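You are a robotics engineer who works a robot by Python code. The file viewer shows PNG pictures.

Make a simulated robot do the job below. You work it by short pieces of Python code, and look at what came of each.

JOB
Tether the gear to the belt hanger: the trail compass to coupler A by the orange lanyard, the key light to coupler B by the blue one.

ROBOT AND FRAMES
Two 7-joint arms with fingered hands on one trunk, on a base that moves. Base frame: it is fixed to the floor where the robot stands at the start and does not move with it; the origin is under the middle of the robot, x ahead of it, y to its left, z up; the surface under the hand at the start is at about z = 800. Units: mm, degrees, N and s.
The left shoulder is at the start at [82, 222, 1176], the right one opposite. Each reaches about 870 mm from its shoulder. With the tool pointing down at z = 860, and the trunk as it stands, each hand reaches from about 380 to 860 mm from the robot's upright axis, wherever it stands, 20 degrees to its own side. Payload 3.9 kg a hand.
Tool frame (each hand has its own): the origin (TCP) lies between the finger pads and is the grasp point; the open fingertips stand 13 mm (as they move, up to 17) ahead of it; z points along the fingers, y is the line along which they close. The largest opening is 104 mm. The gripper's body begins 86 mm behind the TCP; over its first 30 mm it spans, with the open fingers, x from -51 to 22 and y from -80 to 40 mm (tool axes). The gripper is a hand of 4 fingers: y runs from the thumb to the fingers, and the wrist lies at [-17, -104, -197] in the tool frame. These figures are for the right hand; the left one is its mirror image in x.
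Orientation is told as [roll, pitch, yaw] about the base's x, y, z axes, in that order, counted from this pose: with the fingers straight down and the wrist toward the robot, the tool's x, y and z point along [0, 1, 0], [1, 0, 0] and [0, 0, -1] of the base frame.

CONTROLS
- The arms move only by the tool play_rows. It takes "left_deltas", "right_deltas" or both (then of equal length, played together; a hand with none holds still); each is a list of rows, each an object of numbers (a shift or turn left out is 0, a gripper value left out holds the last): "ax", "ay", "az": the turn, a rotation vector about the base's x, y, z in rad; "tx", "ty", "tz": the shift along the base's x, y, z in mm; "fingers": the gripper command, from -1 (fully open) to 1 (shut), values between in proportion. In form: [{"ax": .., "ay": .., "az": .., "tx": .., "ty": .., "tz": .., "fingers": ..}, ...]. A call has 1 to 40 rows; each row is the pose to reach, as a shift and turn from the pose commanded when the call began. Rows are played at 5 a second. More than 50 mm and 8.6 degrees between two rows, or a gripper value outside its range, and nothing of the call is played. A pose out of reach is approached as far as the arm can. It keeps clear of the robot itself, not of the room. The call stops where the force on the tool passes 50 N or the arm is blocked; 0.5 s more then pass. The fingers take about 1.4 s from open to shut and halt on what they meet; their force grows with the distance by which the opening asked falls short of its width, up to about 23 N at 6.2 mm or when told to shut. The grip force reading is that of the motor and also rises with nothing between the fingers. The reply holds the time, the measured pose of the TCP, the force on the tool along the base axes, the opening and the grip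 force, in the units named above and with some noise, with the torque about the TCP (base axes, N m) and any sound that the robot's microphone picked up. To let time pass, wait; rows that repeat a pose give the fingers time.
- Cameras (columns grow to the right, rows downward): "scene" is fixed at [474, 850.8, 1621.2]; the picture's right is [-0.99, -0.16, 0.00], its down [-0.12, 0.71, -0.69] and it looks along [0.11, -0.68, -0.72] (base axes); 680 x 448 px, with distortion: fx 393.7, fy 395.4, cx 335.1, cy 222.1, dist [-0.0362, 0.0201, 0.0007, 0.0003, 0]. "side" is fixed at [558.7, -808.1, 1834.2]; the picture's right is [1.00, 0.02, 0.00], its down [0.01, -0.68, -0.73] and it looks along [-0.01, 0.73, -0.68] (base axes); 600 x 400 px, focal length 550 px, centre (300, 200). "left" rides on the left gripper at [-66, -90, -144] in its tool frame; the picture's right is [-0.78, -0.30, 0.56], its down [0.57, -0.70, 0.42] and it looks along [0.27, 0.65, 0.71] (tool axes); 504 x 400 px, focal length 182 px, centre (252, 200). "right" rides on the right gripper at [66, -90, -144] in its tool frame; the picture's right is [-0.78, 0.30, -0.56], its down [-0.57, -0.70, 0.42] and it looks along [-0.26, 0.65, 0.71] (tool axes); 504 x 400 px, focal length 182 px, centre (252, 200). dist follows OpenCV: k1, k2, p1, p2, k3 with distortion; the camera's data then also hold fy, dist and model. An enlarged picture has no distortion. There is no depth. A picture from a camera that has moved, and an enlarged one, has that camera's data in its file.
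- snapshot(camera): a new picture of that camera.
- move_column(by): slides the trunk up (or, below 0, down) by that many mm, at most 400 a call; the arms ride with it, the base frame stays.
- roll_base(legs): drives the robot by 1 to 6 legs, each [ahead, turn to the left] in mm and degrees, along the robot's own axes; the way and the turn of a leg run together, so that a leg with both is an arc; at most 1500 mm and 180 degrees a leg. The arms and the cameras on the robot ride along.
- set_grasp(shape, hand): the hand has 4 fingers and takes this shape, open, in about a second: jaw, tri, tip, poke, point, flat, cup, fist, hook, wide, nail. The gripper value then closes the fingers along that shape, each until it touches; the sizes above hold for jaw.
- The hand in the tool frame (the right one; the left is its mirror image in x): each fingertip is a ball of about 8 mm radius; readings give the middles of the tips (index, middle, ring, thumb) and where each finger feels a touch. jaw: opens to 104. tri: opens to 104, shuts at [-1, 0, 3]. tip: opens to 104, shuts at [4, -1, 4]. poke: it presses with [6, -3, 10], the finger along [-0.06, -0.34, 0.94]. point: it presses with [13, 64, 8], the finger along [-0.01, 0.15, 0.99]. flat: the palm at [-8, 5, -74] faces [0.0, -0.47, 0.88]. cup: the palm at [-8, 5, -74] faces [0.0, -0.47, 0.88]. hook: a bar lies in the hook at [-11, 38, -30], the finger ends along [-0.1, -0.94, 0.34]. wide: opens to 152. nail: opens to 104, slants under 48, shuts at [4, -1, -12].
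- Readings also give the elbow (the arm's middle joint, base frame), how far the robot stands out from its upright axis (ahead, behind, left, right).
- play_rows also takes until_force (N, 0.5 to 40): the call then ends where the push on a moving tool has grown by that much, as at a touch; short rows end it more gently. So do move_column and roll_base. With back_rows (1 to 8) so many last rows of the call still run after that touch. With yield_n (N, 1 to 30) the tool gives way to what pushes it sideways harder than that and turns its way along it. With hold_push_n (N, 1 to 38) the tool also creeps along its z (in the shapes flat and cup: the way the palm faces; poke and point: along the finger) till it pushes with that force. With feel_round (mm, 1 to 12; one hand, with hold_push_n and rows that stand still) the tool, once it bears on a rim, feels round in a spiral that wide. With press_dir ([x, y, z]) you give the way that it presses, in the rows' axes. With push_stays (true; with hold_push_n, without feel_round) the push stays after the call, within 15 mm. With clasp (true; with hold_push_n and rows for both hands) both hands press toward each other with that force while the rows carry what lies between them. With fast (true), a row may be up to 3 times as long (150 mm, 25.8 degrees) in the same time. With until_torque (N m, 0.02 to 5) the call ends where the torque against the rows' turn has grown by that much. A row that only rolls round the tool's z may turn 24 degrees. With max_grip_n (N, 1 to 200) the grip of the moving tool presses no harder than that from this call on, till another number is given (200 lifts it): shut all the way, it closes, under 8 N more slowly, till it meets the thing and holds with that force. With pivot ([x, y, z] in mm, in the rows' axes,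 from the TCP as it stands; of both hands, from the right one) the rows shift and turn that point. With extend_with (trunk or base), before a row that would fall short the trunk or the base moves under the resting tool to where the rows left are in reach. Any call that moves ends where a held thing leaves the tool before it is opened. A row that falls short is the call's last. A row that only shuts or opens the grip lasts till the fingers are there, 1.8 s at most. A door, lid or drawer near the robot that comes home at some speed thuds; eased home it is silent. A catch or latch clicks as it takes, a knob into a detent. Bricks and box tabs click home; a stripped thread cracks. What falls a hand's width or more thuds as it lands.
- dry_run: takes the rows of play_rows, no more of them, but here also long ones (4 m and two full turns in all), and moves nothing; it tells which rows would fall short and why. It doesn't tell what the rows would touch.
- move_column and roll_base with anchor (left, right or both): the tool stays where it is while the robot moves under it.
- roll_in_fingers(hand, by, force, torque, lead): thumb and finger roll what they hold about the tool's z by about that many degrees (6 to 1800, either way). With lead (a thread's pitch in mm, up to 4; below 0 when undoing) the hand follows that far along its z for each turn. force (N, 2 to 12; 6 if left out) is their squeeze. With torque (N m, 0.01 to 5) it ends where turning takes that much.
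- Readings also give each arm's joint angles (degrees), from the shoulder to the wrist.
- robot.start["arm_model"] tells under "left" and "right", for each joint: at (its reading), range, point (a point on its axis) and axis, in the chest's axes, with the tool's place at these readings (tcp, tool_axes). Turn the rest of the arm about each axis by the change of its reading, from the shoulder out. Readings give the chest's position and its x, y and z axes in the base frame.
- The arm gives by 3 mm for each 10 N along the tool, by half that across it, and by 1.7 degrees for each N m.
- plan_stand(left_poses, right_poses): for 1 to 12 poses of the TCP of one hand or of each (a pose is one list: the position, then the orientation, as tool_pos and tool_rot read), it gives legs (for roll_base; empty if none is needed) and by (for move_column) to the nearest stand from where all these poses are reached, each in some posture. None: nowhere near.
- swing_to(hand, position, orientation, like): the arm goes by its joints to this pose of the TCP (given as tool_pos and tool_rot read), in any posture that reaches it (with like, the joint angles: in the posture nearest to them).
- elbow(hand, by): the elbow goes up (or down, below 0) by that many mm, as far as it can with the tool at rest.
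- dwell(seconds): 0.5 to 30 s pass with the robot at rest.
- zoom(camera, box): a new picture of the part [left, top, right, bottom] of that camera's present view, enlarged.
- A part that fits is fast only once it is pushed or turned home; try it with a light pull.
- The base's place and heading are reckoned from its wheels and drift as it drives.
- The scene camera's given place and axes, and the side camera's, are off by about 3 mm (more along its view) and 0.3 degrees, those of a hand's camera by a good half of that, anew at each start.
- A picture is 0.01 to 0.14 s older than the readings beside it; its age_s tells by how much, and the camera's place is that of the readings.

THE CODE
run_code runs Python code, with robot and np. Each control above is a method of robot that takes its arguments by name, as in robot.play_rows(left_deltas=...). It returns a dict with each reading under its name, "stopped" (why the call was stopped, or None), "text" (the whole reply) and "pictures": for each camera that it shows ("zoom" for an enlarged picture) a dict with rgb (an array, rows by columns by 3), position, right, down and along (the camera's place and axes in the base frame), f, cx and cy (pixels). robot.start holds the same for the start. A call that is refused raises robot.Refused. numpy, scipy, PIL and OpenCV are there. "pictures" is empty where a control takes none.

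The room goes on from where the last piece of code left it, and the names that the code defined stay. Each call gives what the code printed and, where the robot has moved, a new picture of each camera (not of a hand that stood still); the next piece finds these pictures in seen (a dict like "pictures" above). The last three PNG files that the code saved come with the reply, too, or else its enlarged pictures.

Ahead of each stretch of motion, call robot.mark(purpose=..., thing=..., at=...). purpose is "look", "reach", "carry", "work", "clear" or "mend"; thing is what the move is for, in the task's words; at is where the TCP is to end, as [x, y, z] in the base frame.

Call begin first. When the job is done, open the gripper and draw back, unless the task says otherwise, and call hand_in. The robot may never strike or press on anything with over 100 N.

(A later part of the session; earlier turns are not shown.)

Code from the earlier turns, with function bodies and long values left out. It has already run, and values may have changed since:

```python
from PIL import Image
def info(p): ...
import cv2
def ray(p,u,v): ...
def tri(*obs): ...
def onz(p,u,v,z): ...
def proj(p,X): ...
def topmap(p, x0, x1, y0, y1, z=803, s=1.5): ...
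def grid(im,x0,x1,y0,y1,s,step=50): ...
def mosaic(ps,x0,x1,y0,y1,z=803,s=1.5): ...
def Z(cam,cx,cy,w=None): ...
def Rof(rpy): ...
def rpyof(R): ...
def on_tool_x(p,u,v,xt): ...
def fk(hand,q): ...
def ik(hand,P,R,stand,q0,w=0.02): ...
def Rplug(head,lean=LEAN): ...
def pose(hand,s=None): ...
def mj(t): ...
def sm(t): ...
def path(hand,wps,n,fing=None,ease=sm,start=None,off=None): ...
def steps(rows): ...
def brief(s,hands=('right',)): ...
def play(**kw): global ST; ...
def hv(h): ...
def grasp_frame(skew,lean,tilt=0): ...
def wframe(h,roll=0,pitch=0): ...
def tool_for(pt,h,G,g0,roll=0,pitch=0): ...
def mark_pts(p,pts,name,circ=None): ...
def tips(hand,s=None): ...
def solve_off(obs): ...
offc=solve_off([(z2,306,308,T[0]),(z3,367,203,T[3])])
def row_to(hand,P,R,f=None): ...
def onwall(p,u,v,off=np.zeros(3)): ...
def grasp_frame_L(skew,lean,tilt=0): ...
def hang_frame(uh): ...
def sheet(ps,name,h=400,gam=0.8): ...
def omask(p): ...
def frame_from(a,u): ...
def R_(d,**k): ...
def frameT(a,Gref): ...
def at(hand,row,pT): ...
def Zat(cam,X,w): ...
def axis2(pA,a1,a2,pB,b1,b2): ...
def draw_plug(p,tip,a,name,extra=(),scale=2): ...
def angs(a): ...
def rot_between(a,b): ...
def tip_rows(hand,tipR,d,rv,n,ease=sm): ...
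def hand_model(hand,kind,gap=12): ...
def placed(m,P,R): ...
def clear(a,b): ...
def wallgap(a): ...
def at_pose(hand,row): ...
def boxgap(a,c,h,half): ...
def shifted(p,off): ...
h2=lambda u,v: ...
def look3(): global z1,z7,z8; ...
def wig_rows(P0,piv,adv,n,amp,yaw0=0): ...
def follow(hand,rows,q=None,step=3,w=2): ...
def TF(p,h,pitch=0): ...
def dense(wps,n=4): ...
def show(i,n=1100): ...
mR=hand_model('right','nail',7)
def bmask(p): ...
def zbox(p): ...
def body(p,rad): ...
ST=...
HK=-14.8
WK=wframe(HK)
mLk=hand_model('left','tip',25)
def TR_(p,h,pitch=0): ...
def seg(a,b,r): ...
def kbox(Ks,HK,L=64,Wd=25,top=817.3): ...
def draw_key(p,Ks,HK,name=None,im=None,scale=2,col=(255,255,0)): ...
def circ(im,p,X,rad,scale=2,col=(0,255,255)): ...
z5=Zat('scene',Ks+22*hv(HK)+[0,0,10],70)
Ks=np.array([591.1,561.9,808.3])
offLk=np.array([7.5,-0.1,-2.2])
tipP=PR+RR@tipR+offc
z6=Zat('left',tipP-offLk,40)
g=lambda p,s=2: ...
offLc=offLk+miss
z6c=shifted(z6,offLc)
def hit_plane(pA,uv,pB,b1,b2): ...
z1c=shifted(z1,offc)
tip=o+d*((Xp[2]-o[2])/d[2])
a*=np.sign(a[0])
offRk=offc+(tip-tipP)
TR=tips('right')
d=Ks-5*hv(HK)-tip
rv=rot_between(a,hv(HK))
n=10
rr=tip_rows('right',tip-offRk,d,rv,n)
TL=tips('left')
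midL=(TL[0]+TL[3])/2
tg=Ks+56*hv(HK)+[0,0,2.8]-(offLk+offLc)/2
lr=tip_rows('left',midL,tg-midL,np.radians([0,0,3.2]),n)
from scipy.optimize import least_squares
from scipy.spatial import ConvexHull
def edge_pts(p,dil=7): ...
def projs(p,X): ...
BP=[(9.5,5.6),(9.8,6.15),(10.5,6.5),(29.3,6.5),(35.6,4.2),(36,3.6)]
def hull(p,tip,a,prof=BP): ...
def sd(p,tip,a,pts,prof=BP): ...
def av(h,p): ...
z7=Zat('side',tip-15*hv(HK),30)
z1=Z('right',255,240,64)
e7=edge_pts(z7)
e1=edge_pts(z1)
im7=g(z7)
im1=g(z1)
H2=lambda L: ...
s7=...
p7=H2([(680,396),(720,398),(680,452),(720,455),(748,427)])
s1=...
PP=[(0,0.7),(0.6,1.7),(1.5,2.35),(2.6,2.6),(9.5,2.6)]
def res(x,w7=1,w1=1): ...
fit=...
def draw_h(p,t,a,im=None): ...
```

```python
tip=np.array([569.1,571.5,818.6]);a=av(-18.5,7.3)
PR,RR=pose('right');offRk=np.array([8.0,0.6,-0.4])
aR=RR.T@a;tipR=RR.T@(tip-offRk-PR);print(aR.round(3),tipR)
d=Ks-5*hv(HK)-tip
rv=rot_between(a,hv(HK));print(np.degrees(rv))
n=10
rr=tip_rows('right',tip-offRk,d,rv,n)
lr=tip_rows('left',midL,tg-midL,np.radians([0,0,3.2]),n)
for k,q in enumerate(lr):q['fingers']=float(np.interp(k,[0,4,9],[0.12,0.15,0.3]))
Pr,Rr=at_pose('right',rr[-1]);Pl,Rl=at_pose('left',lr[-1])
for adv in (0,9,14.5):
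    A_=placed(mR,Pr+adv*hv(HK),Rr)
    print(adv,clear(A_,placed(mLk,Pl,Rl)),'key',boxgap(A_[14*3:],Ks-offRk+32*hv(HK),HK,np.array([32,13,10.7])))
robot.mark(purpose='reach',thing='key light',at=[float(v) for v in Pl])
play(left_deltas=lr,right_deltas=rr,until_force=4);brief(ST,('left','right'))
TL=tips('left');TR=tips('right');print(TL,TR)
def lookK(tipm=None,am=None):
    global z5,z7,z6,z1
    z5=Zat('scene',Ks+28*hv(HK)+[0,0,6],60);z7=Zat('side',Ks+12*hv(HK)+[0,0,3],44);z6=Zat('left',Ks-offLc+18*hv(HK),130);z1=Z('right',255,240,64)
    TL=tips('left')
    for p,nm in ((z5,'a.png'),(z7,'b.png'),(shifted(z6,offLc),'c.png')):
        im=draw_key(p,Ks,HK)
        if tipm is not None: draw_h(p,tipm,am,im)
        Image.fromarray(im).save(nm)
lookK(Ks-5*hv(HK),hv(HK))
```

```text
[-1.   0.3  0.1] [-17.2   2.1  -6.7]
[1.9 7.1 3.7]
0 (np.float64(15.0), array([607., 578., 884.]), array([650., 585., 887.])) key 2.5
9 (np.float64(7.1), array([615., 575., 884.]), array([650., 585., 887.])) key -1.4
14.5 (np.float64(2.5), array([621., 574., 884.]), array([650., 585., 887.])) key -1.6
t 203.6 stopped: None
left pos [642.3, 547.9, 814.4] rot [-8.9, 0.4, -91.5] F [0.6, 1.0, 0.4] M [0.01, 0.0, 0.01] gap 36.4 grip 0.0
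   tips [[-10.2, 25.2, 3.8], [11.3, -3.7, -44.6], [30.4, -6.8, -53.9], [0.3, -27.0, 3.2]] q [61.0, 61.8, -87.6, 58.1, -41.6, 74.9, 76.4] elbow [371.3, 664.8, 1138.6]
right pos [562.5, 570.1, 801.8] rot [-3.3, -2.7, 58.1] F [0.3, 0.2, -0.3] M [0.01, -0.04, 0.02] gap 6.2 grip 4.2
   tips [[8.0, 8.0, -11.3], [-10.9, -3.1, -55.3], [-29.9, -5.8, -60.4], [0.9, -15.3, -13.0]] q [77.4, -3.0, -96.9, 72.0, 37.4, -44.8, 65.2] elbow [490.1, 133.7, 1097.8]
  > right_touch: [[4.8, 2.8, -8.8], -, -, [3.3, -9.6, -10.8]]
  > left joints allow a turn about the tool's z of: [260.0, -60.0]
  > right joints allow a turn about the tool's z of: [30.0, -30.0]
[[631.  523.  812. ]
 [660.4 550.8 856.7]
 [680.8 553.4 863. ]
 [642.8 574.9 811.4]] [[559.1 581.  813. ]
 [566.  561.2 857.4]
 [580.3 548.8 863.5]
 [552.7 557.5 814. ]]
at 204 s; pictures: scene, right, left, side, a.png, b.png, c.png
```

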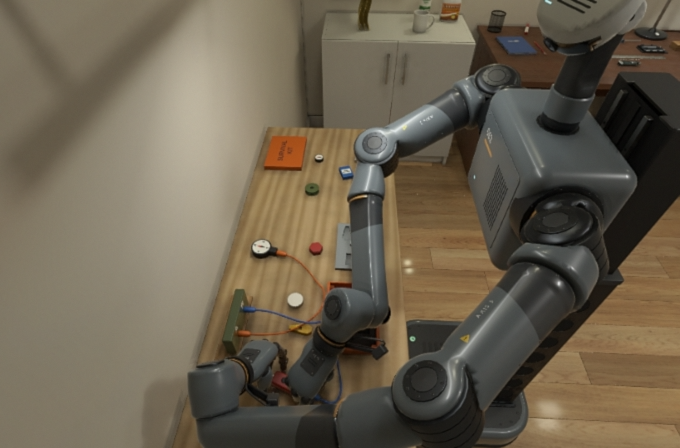

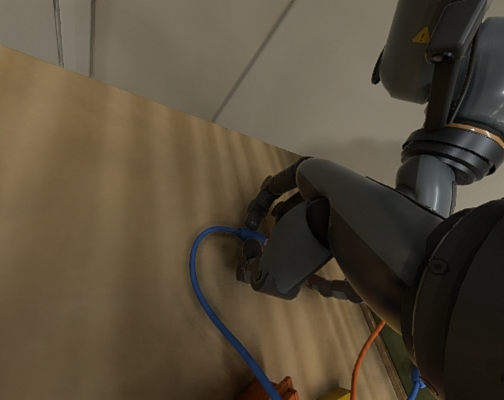

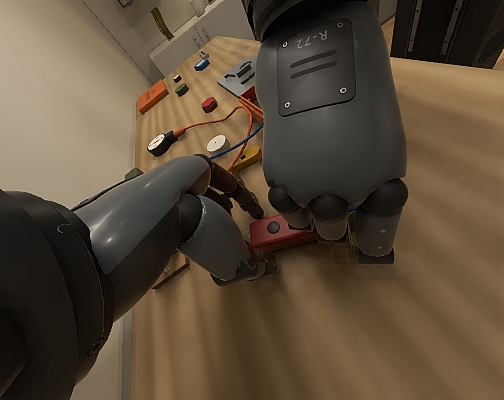

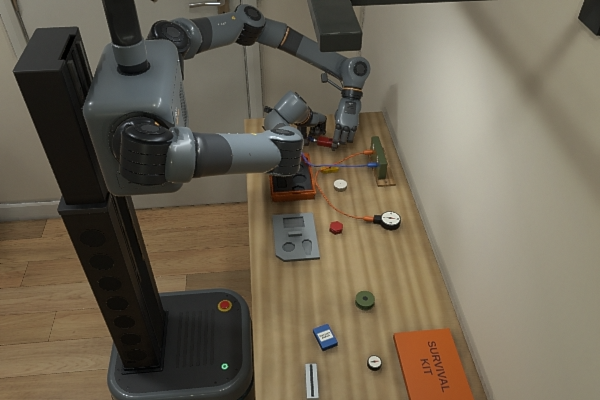

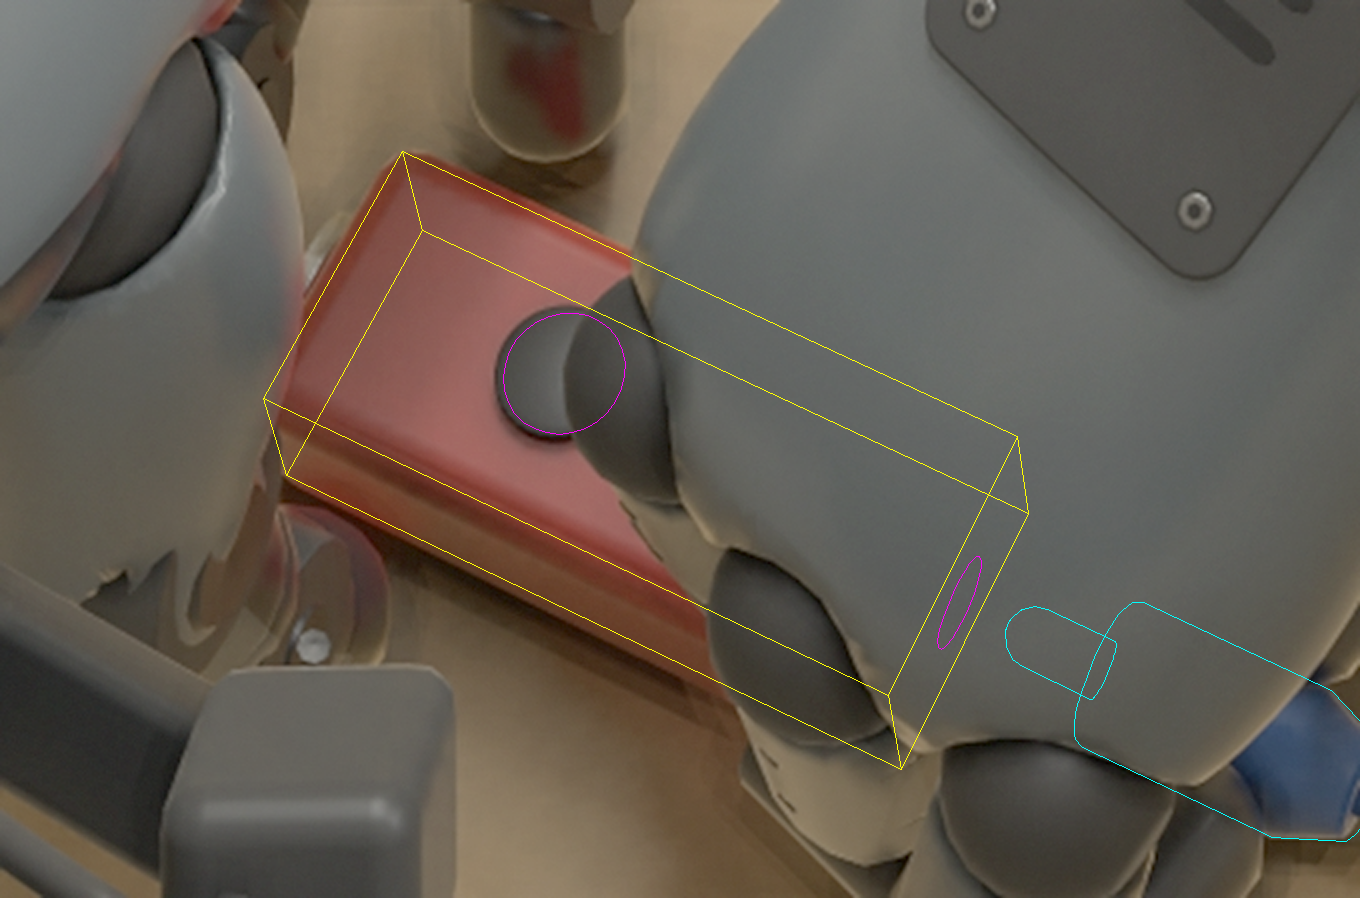

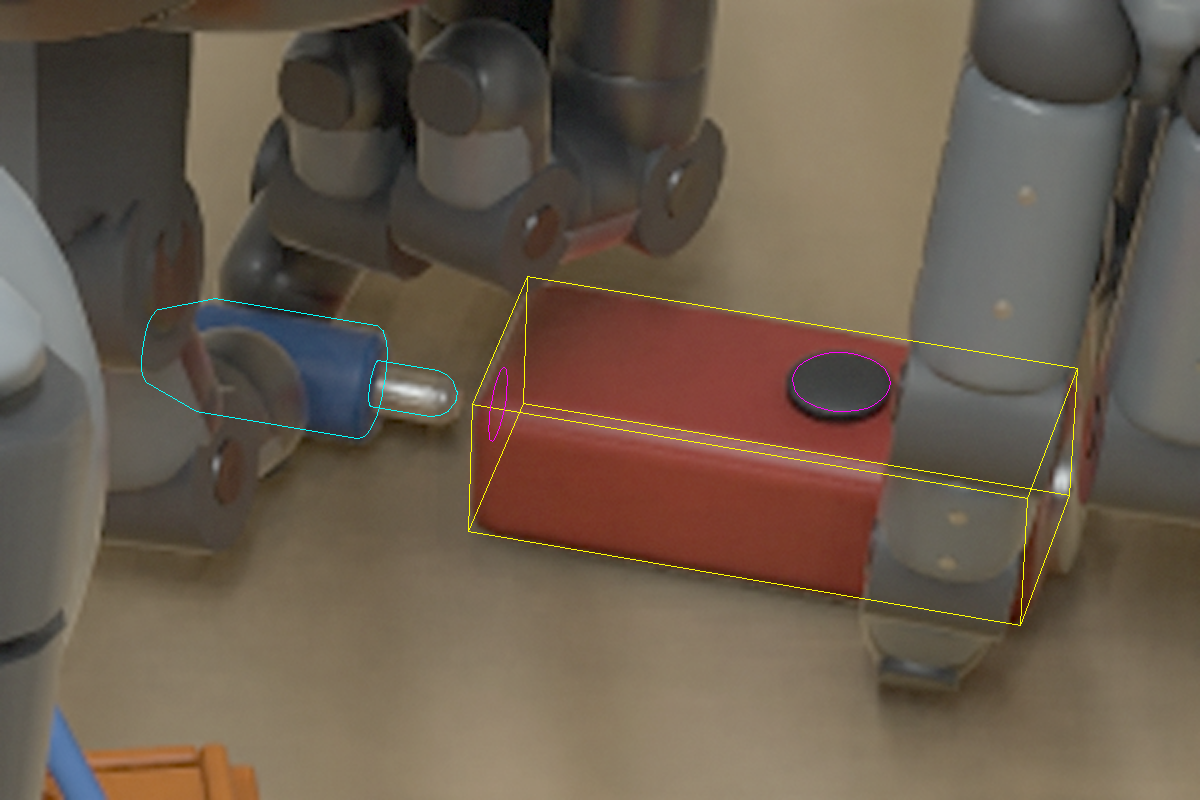

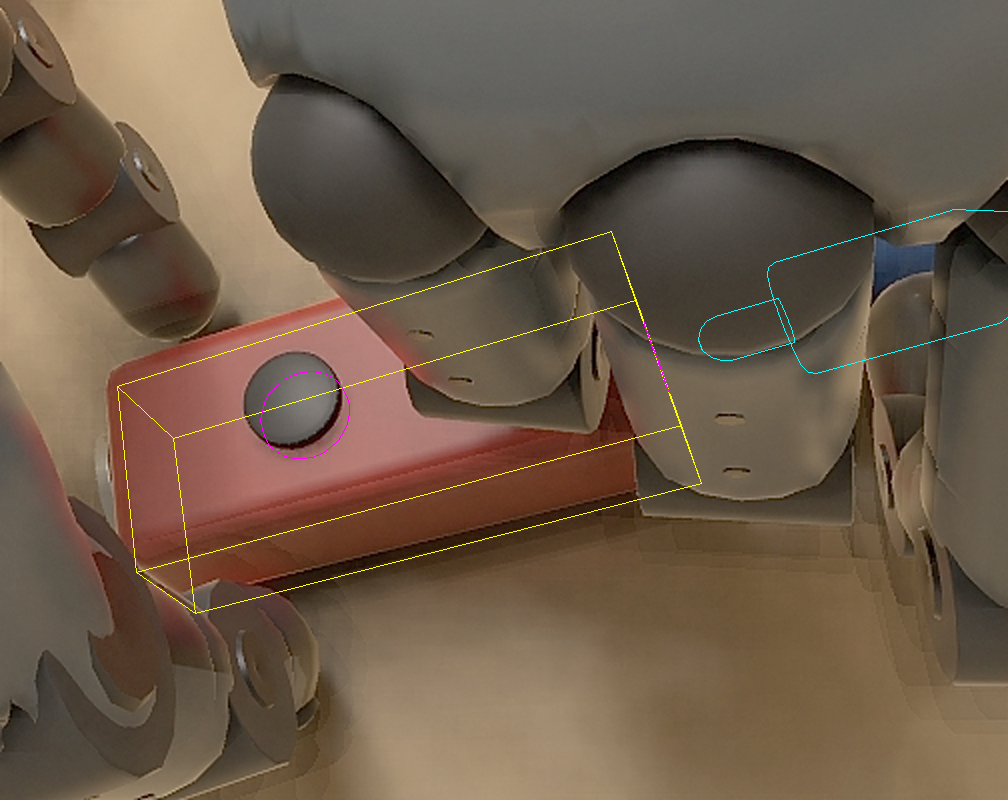

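```python
robot.mark(purpose='reach',thing='key light',at=[642,548,813])
s_=0.6*WK[:,1]
rows=[R_(s_*0.5+[0,0,-0.3],fingers=0.38),R_(s_+[0,0,-0.6],fingers=0.45),R_(s_+[0,0,-0.8],fingers=0.5),R_(s_+[0,0,-1.2],fingers=1),R_(s_+[0,0,-1.8],fingers=1),R_(s_+[0,0,-1.8],fingers=1)]
play(left_deltas=rows,max_grip_n=22);brief(ST,('left','right'));print(tips('left'))
lookK(Ks-5*hv(HK),hv(HK))
z5=Zat('scene',Ks+5*hv(HK)+[0,0,6],76);Image.fromarray(draw_h(z5,Ks-5*hv(HK),hv(HK),draw_key(z5,Ks,HK))).save('a.png')
```

```text
t 205.3 stopped: None
left pos [642.7, 548.3, 814.3] rot [-8.9, 0.5, -91.5] F [-0.4, 0.5, 2.3] M [0.02, 0.0, 0.06] gap 24.1 grip 22.3
   tips [[-7.7, 18.0, 3.9], [10.7, -3.5, -57.3], [30.5, -6.8, -63.3], [2.2, -18.9, 1.4]] q [61.1, 61.7, -87.6, 57.8, -41.6, 74.9, 76.3] elbow [373.7, 667.9, 1136.8]
right pos [562.3, 570.0, 802.0] rot [-3.3, -2.7, 58.2] F [0.5, 0.2, 0.4] M [0.0, -0.02, 0.01] gap 6.2 grip 4.2
   tips [[8.0, 8.0, -11.3], [-10.9, -3.1, -55.3], [-29.9, -5.8, -60.4], [0.9, -15.3, -13.0]] q [77.4, -3.0, -97.0, 72.0, 37.4, -44.8, 65.2] elbow [491.3, 136.3, 1093.9]
  > left_touch: [[-6.7, 12.9, 2.9], -, -, [0.1, -14.0, 1.9]]
  > right_touch: [[4.7, 2.2, -9.5], -, -, [3.5, -8.3, -10.9]]
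  > left joints allow a turn about the tool's z of: [260.0, -60.0]
[[634.  530.5 811.5]
 [662.2 550.8 869.3]
 [682.8 553.5 872.2]
 [645.2 567.2 812.7]]
at 205 s; pictures: scene, left, side, b.png, c.png, a.png
```

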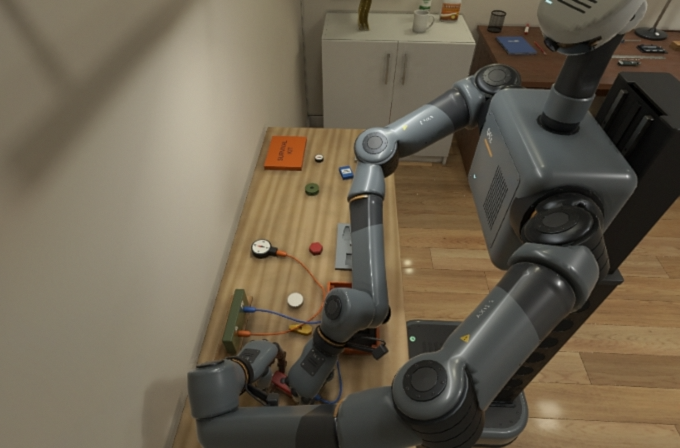

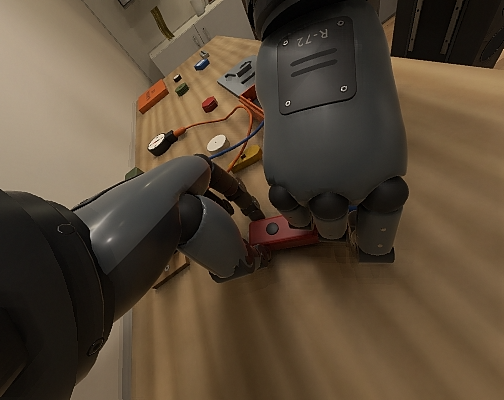

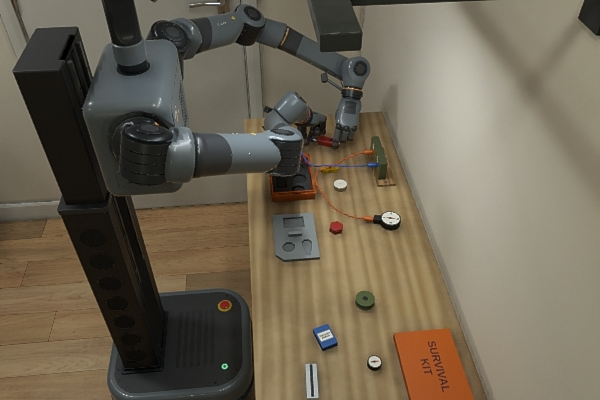

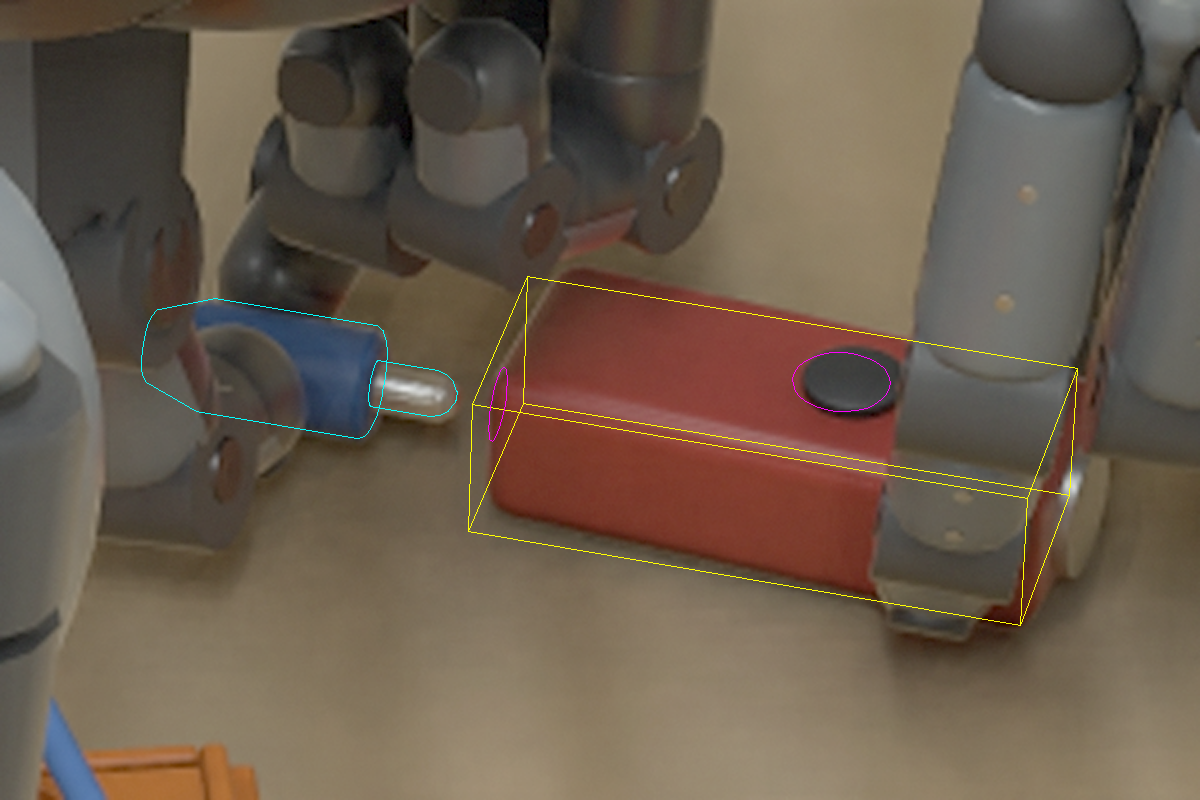

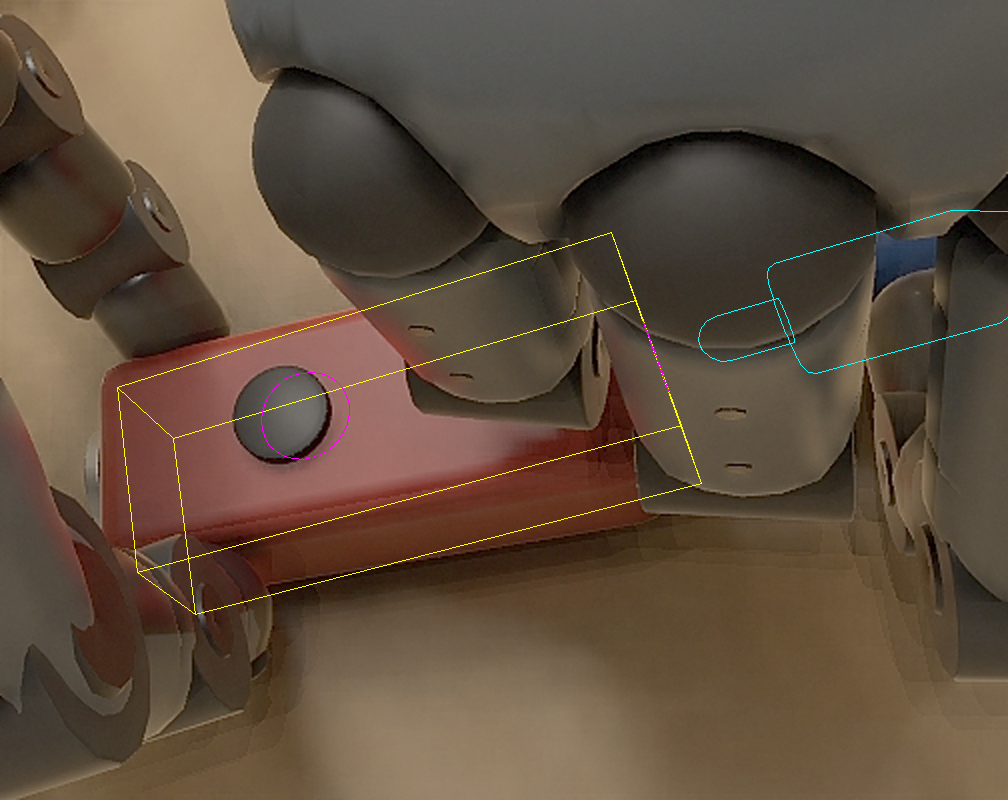

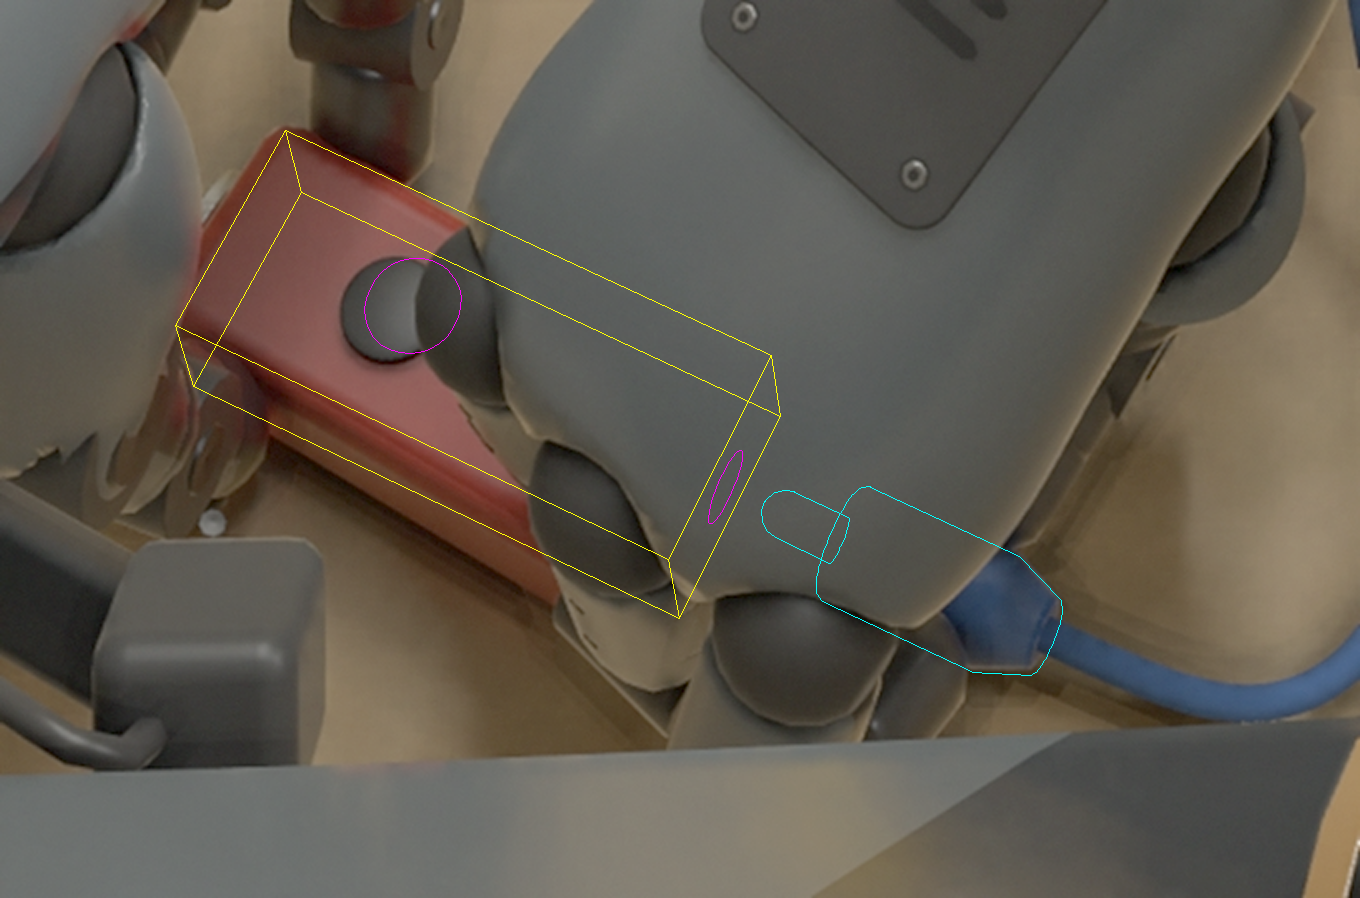

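```python
btn2,e=tri((z5,*h2(392,308)),(z7,*h2(852,380)));print(btn2,e)
def hd(p,u1,u2,z):
    d=onz(p,*h2(*u2),z)-onz(p,*h2(*u1),z);return np.degrees(np.arctan2(d[1],d[0])).round(1)
print(hd(z7,(510,513),(865,588),800),hd(z7,(590,270),(905,338),816.5),hd(z5,(555,600),(270,440),800),hd(z5,(465,226),(300,130),816.5))
HK=-18.8;WK=wframe(HK)
Ks=btn2-39.9*hv(HK);Ks[2]=808.3;print(Ks)
z5=Zat('scene',Ks+8*hv(HK)+[0,0,6],76);z7=Zat('side',Ks+15*hv(HK)+[0,0,3],44);z5p=Zat('scene',[555,572,809],30)
draw_key(z5,Ks,HK,'a.png');draw_key(z7,Ks,HK,'b.png');Image.fromarray(g(z5p)).save('c.png')
```

```text
[631.1 552.4 819.3] [0.5 0.5]
-18.3 -19.1 -18.2 -19.8
[593.4 565.3 808.3]
at 205 s; pictures: a.png, b.png, c.png
```

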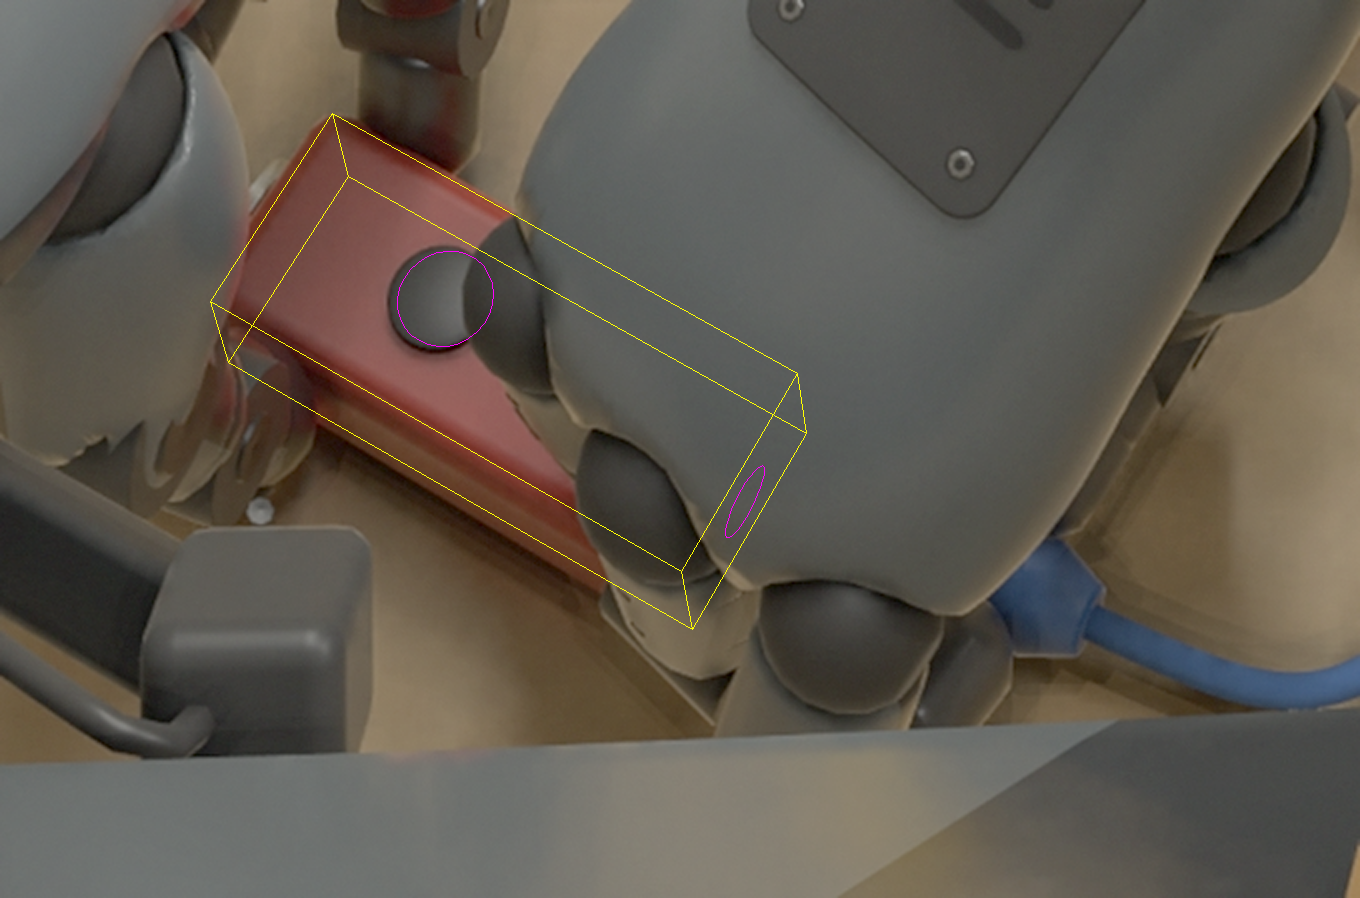

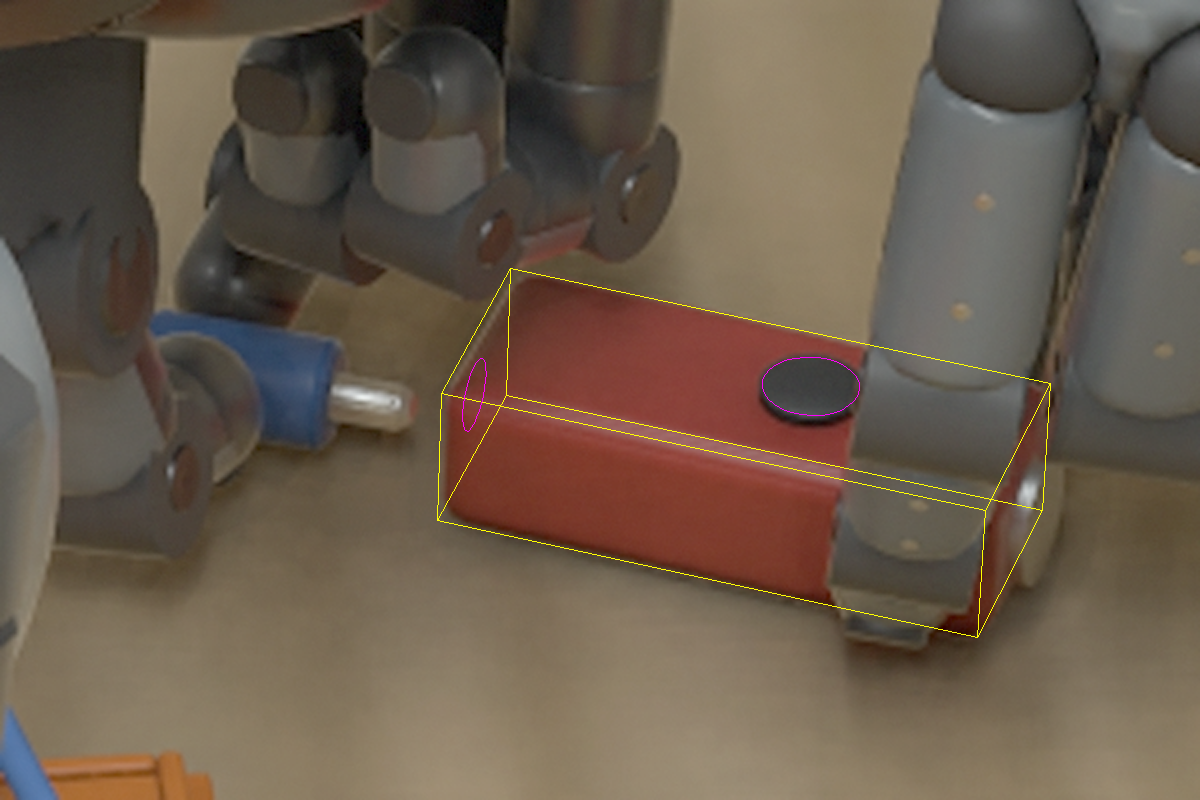

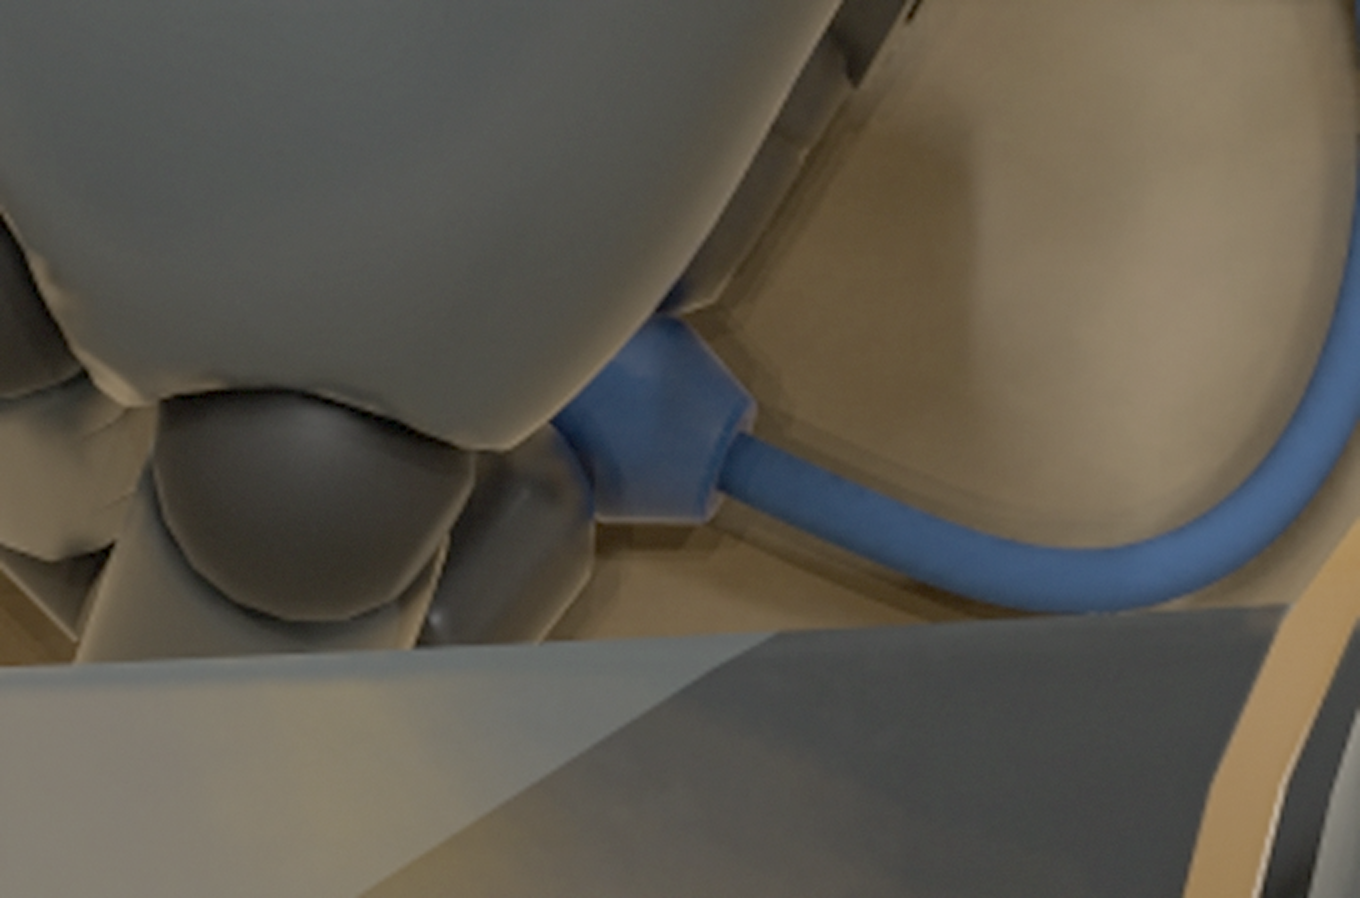

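```python
s7=H2([(170,311),(200,315),(250,323),(300,333),(330,338),(343,352),(270,443),(300,447),(320,447)])
p7=H2([(350,374),(390,382),(350,424),(390,432),(416,408)])
s5=H2([(680,320),(715,360),(750,400),(753,420),(718,505),(610,521),(650,521),(700,521)])
z1=Z('right',255,240,64)
def res(x,w1=1):
    t=x[:3];a=av(x[3],x[4]);z1c=shifted(z1,offRk+x[5:8])
    return np.r_[sd(z7,t,a,s7),sd(z7,t,a,p7,PP),w1*sd(z1c,t,a,s1),sd(z5p,t,a,s5),0.03*x[5:8]]
for w1 in (1,0.02):
    s=least_squares(res,np.r_[586,563,808,-15,0,0,0,0],args=(w1,));print(s.x.round(1),np.abs(s.fun).max().round(2),np.sqrt(np.mean(s.fun**2)).round(3))
    if w1==1: fit=s.x.copy()
tip=fit[:3];a=av(*fit[3:5]);print(WK.T@(tip-Ks))
Image.fromarray(draw_h(z7,tip,a)).save('a.png');Image.fromarray(draw_h(shifted(z1,offRk+fit[5:8]),tip,a)).save('b.png');Image.fromarray(draw_h(z5p,tip,a)).save('c.png')
```

```text
[586.5 562.1 808.3 -16.2   0.5  -0.3   0.3  -2.3] 0.33 0.133
[586.5 561.9 808.4 -16.6   0.7  -1.   -0.1  -1. ] 0.32 0.11
[-5.4 -5.2  0. ]
at 205 s; pictures: a.png, b.png, c.png
```

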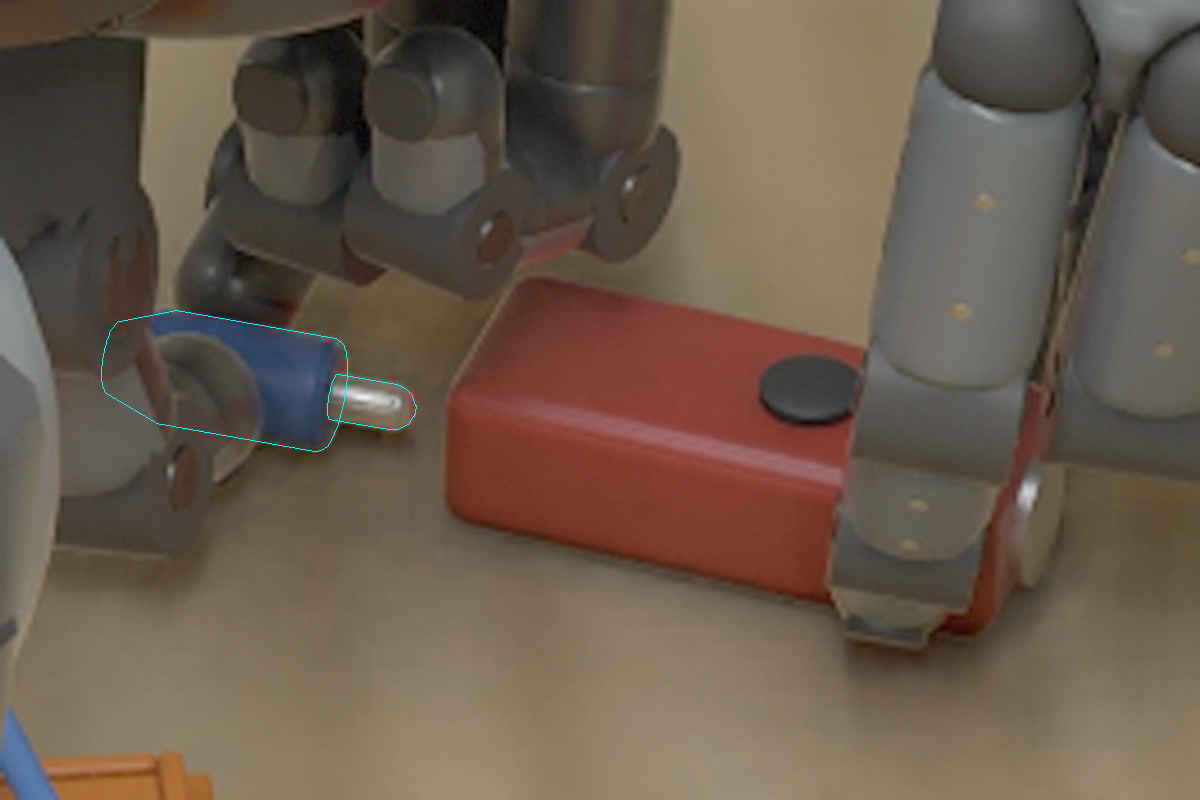

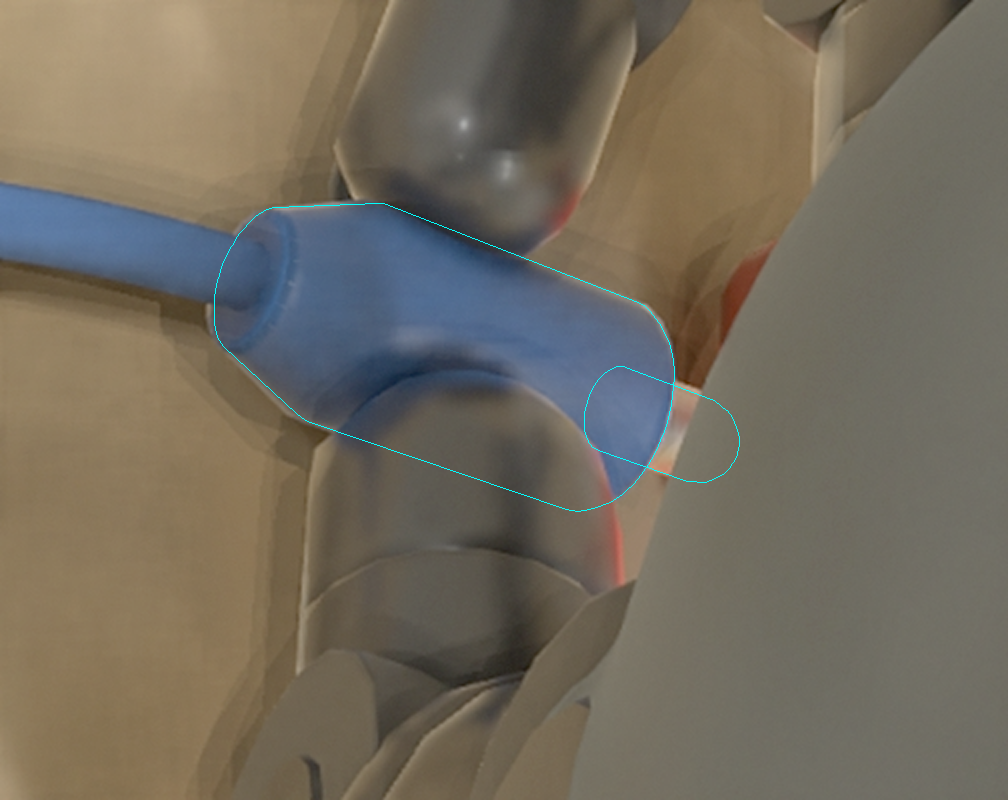

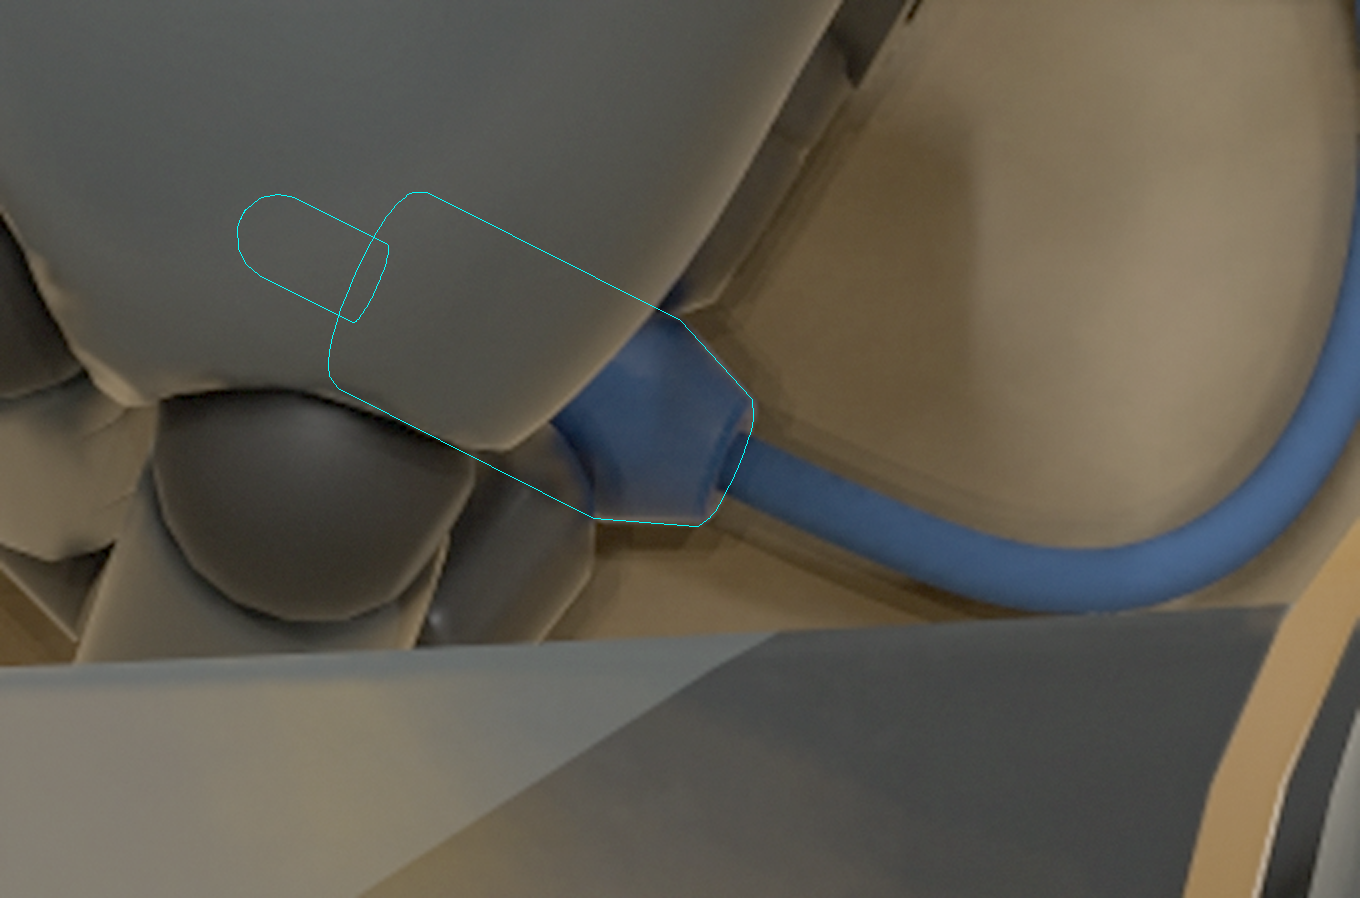

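```python
d=Ks-2.0*hv(HK)-tip+0.4*WK[:,1]
rv=rot_between(a,hv(HK));print(d,np.degrees(rv))
rows=tip_rows('right',tip-offRk,d,rv,5)
robot.mark(purpose='carry',thing='blue lanyard to key light',at=[float(v) for v in pose('right')[0]+d+7*hv(HK)])
play(right_deltas=rows);brief(ST,('right','left'))
def lookP(t,a,w7=36):
    global z5p,z7,z1
    z5p=Zat('scene',t-28*a,34);z7=Zat('side',t-4*a,w7);z1=Z('right',255,240,64)
    Image.fromarray(draw_h(z7,t,a,draw_key(z7,Ks,HK))).save('a.png')
    z1c=shifted(z1,offRk+fit[5:8]);Image.fromarray(draw_h(z1c,t,a,draw_key(z1c,Ks,HK))).save('b.png');Image.fromarray(draw_h(z5p,t,a)).save('c.png')
lookP(Ks-2*hv(HK),hv(HK))
```

```text
[ 5.1  4.2 -0. ] [ 0.2  0.5 -2.6]
t 206.7 stopped: None
right pos [568.7, 575.4, 802.1] rot [-3.0, -2.4, 55.9] F [-0.1, -0.1, -0.3] M [0.0, 0.0, 0.03] gap 6.2 grip 3.6
   tips [[8.0, 8.0, -11.3], [-10.9, -3.1, -55.3], [-29.9, -5.8, -60.4], [0.9, -15.3, -13.0]] q [77.4, -4.7, -96.4, 69.3, 38.5, -45.6, 65.5] elbow [486.4, 140.5, 1097.3]
left pos [643.1, 547.7, 814.9] rot [-8.9, 0.5, -91.5] F [-0.2, -0.6, 2.7] M [0.05, 0.03, -0.03] gap 24.0 grip 22.5
   tips [[-7.7, 18.0, 3.9], [10.4, -1.3, -57.4], [30.2, -4.2, -65.0], [0.6, -18.6, 2.3]] q [61.1, 61.6, -87.6, 57.8, -41.6, 75.0, 76.2] elbow [374.1, 667.0, 1135.1]
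  > left_touch: [[-7.6, 13.3, 2.7], -, -, [0.4, -14.8, 2.4]]
  > right_touch: [[5.3, 2.8, -8.4], -, -, [2.8, -8.9, -10.4]]
  > right joints allow a turn about the tool's z of: [30.0, -30.0]
at 207 s; pictures: scene, right, side, a.png, b.png, c.png
```

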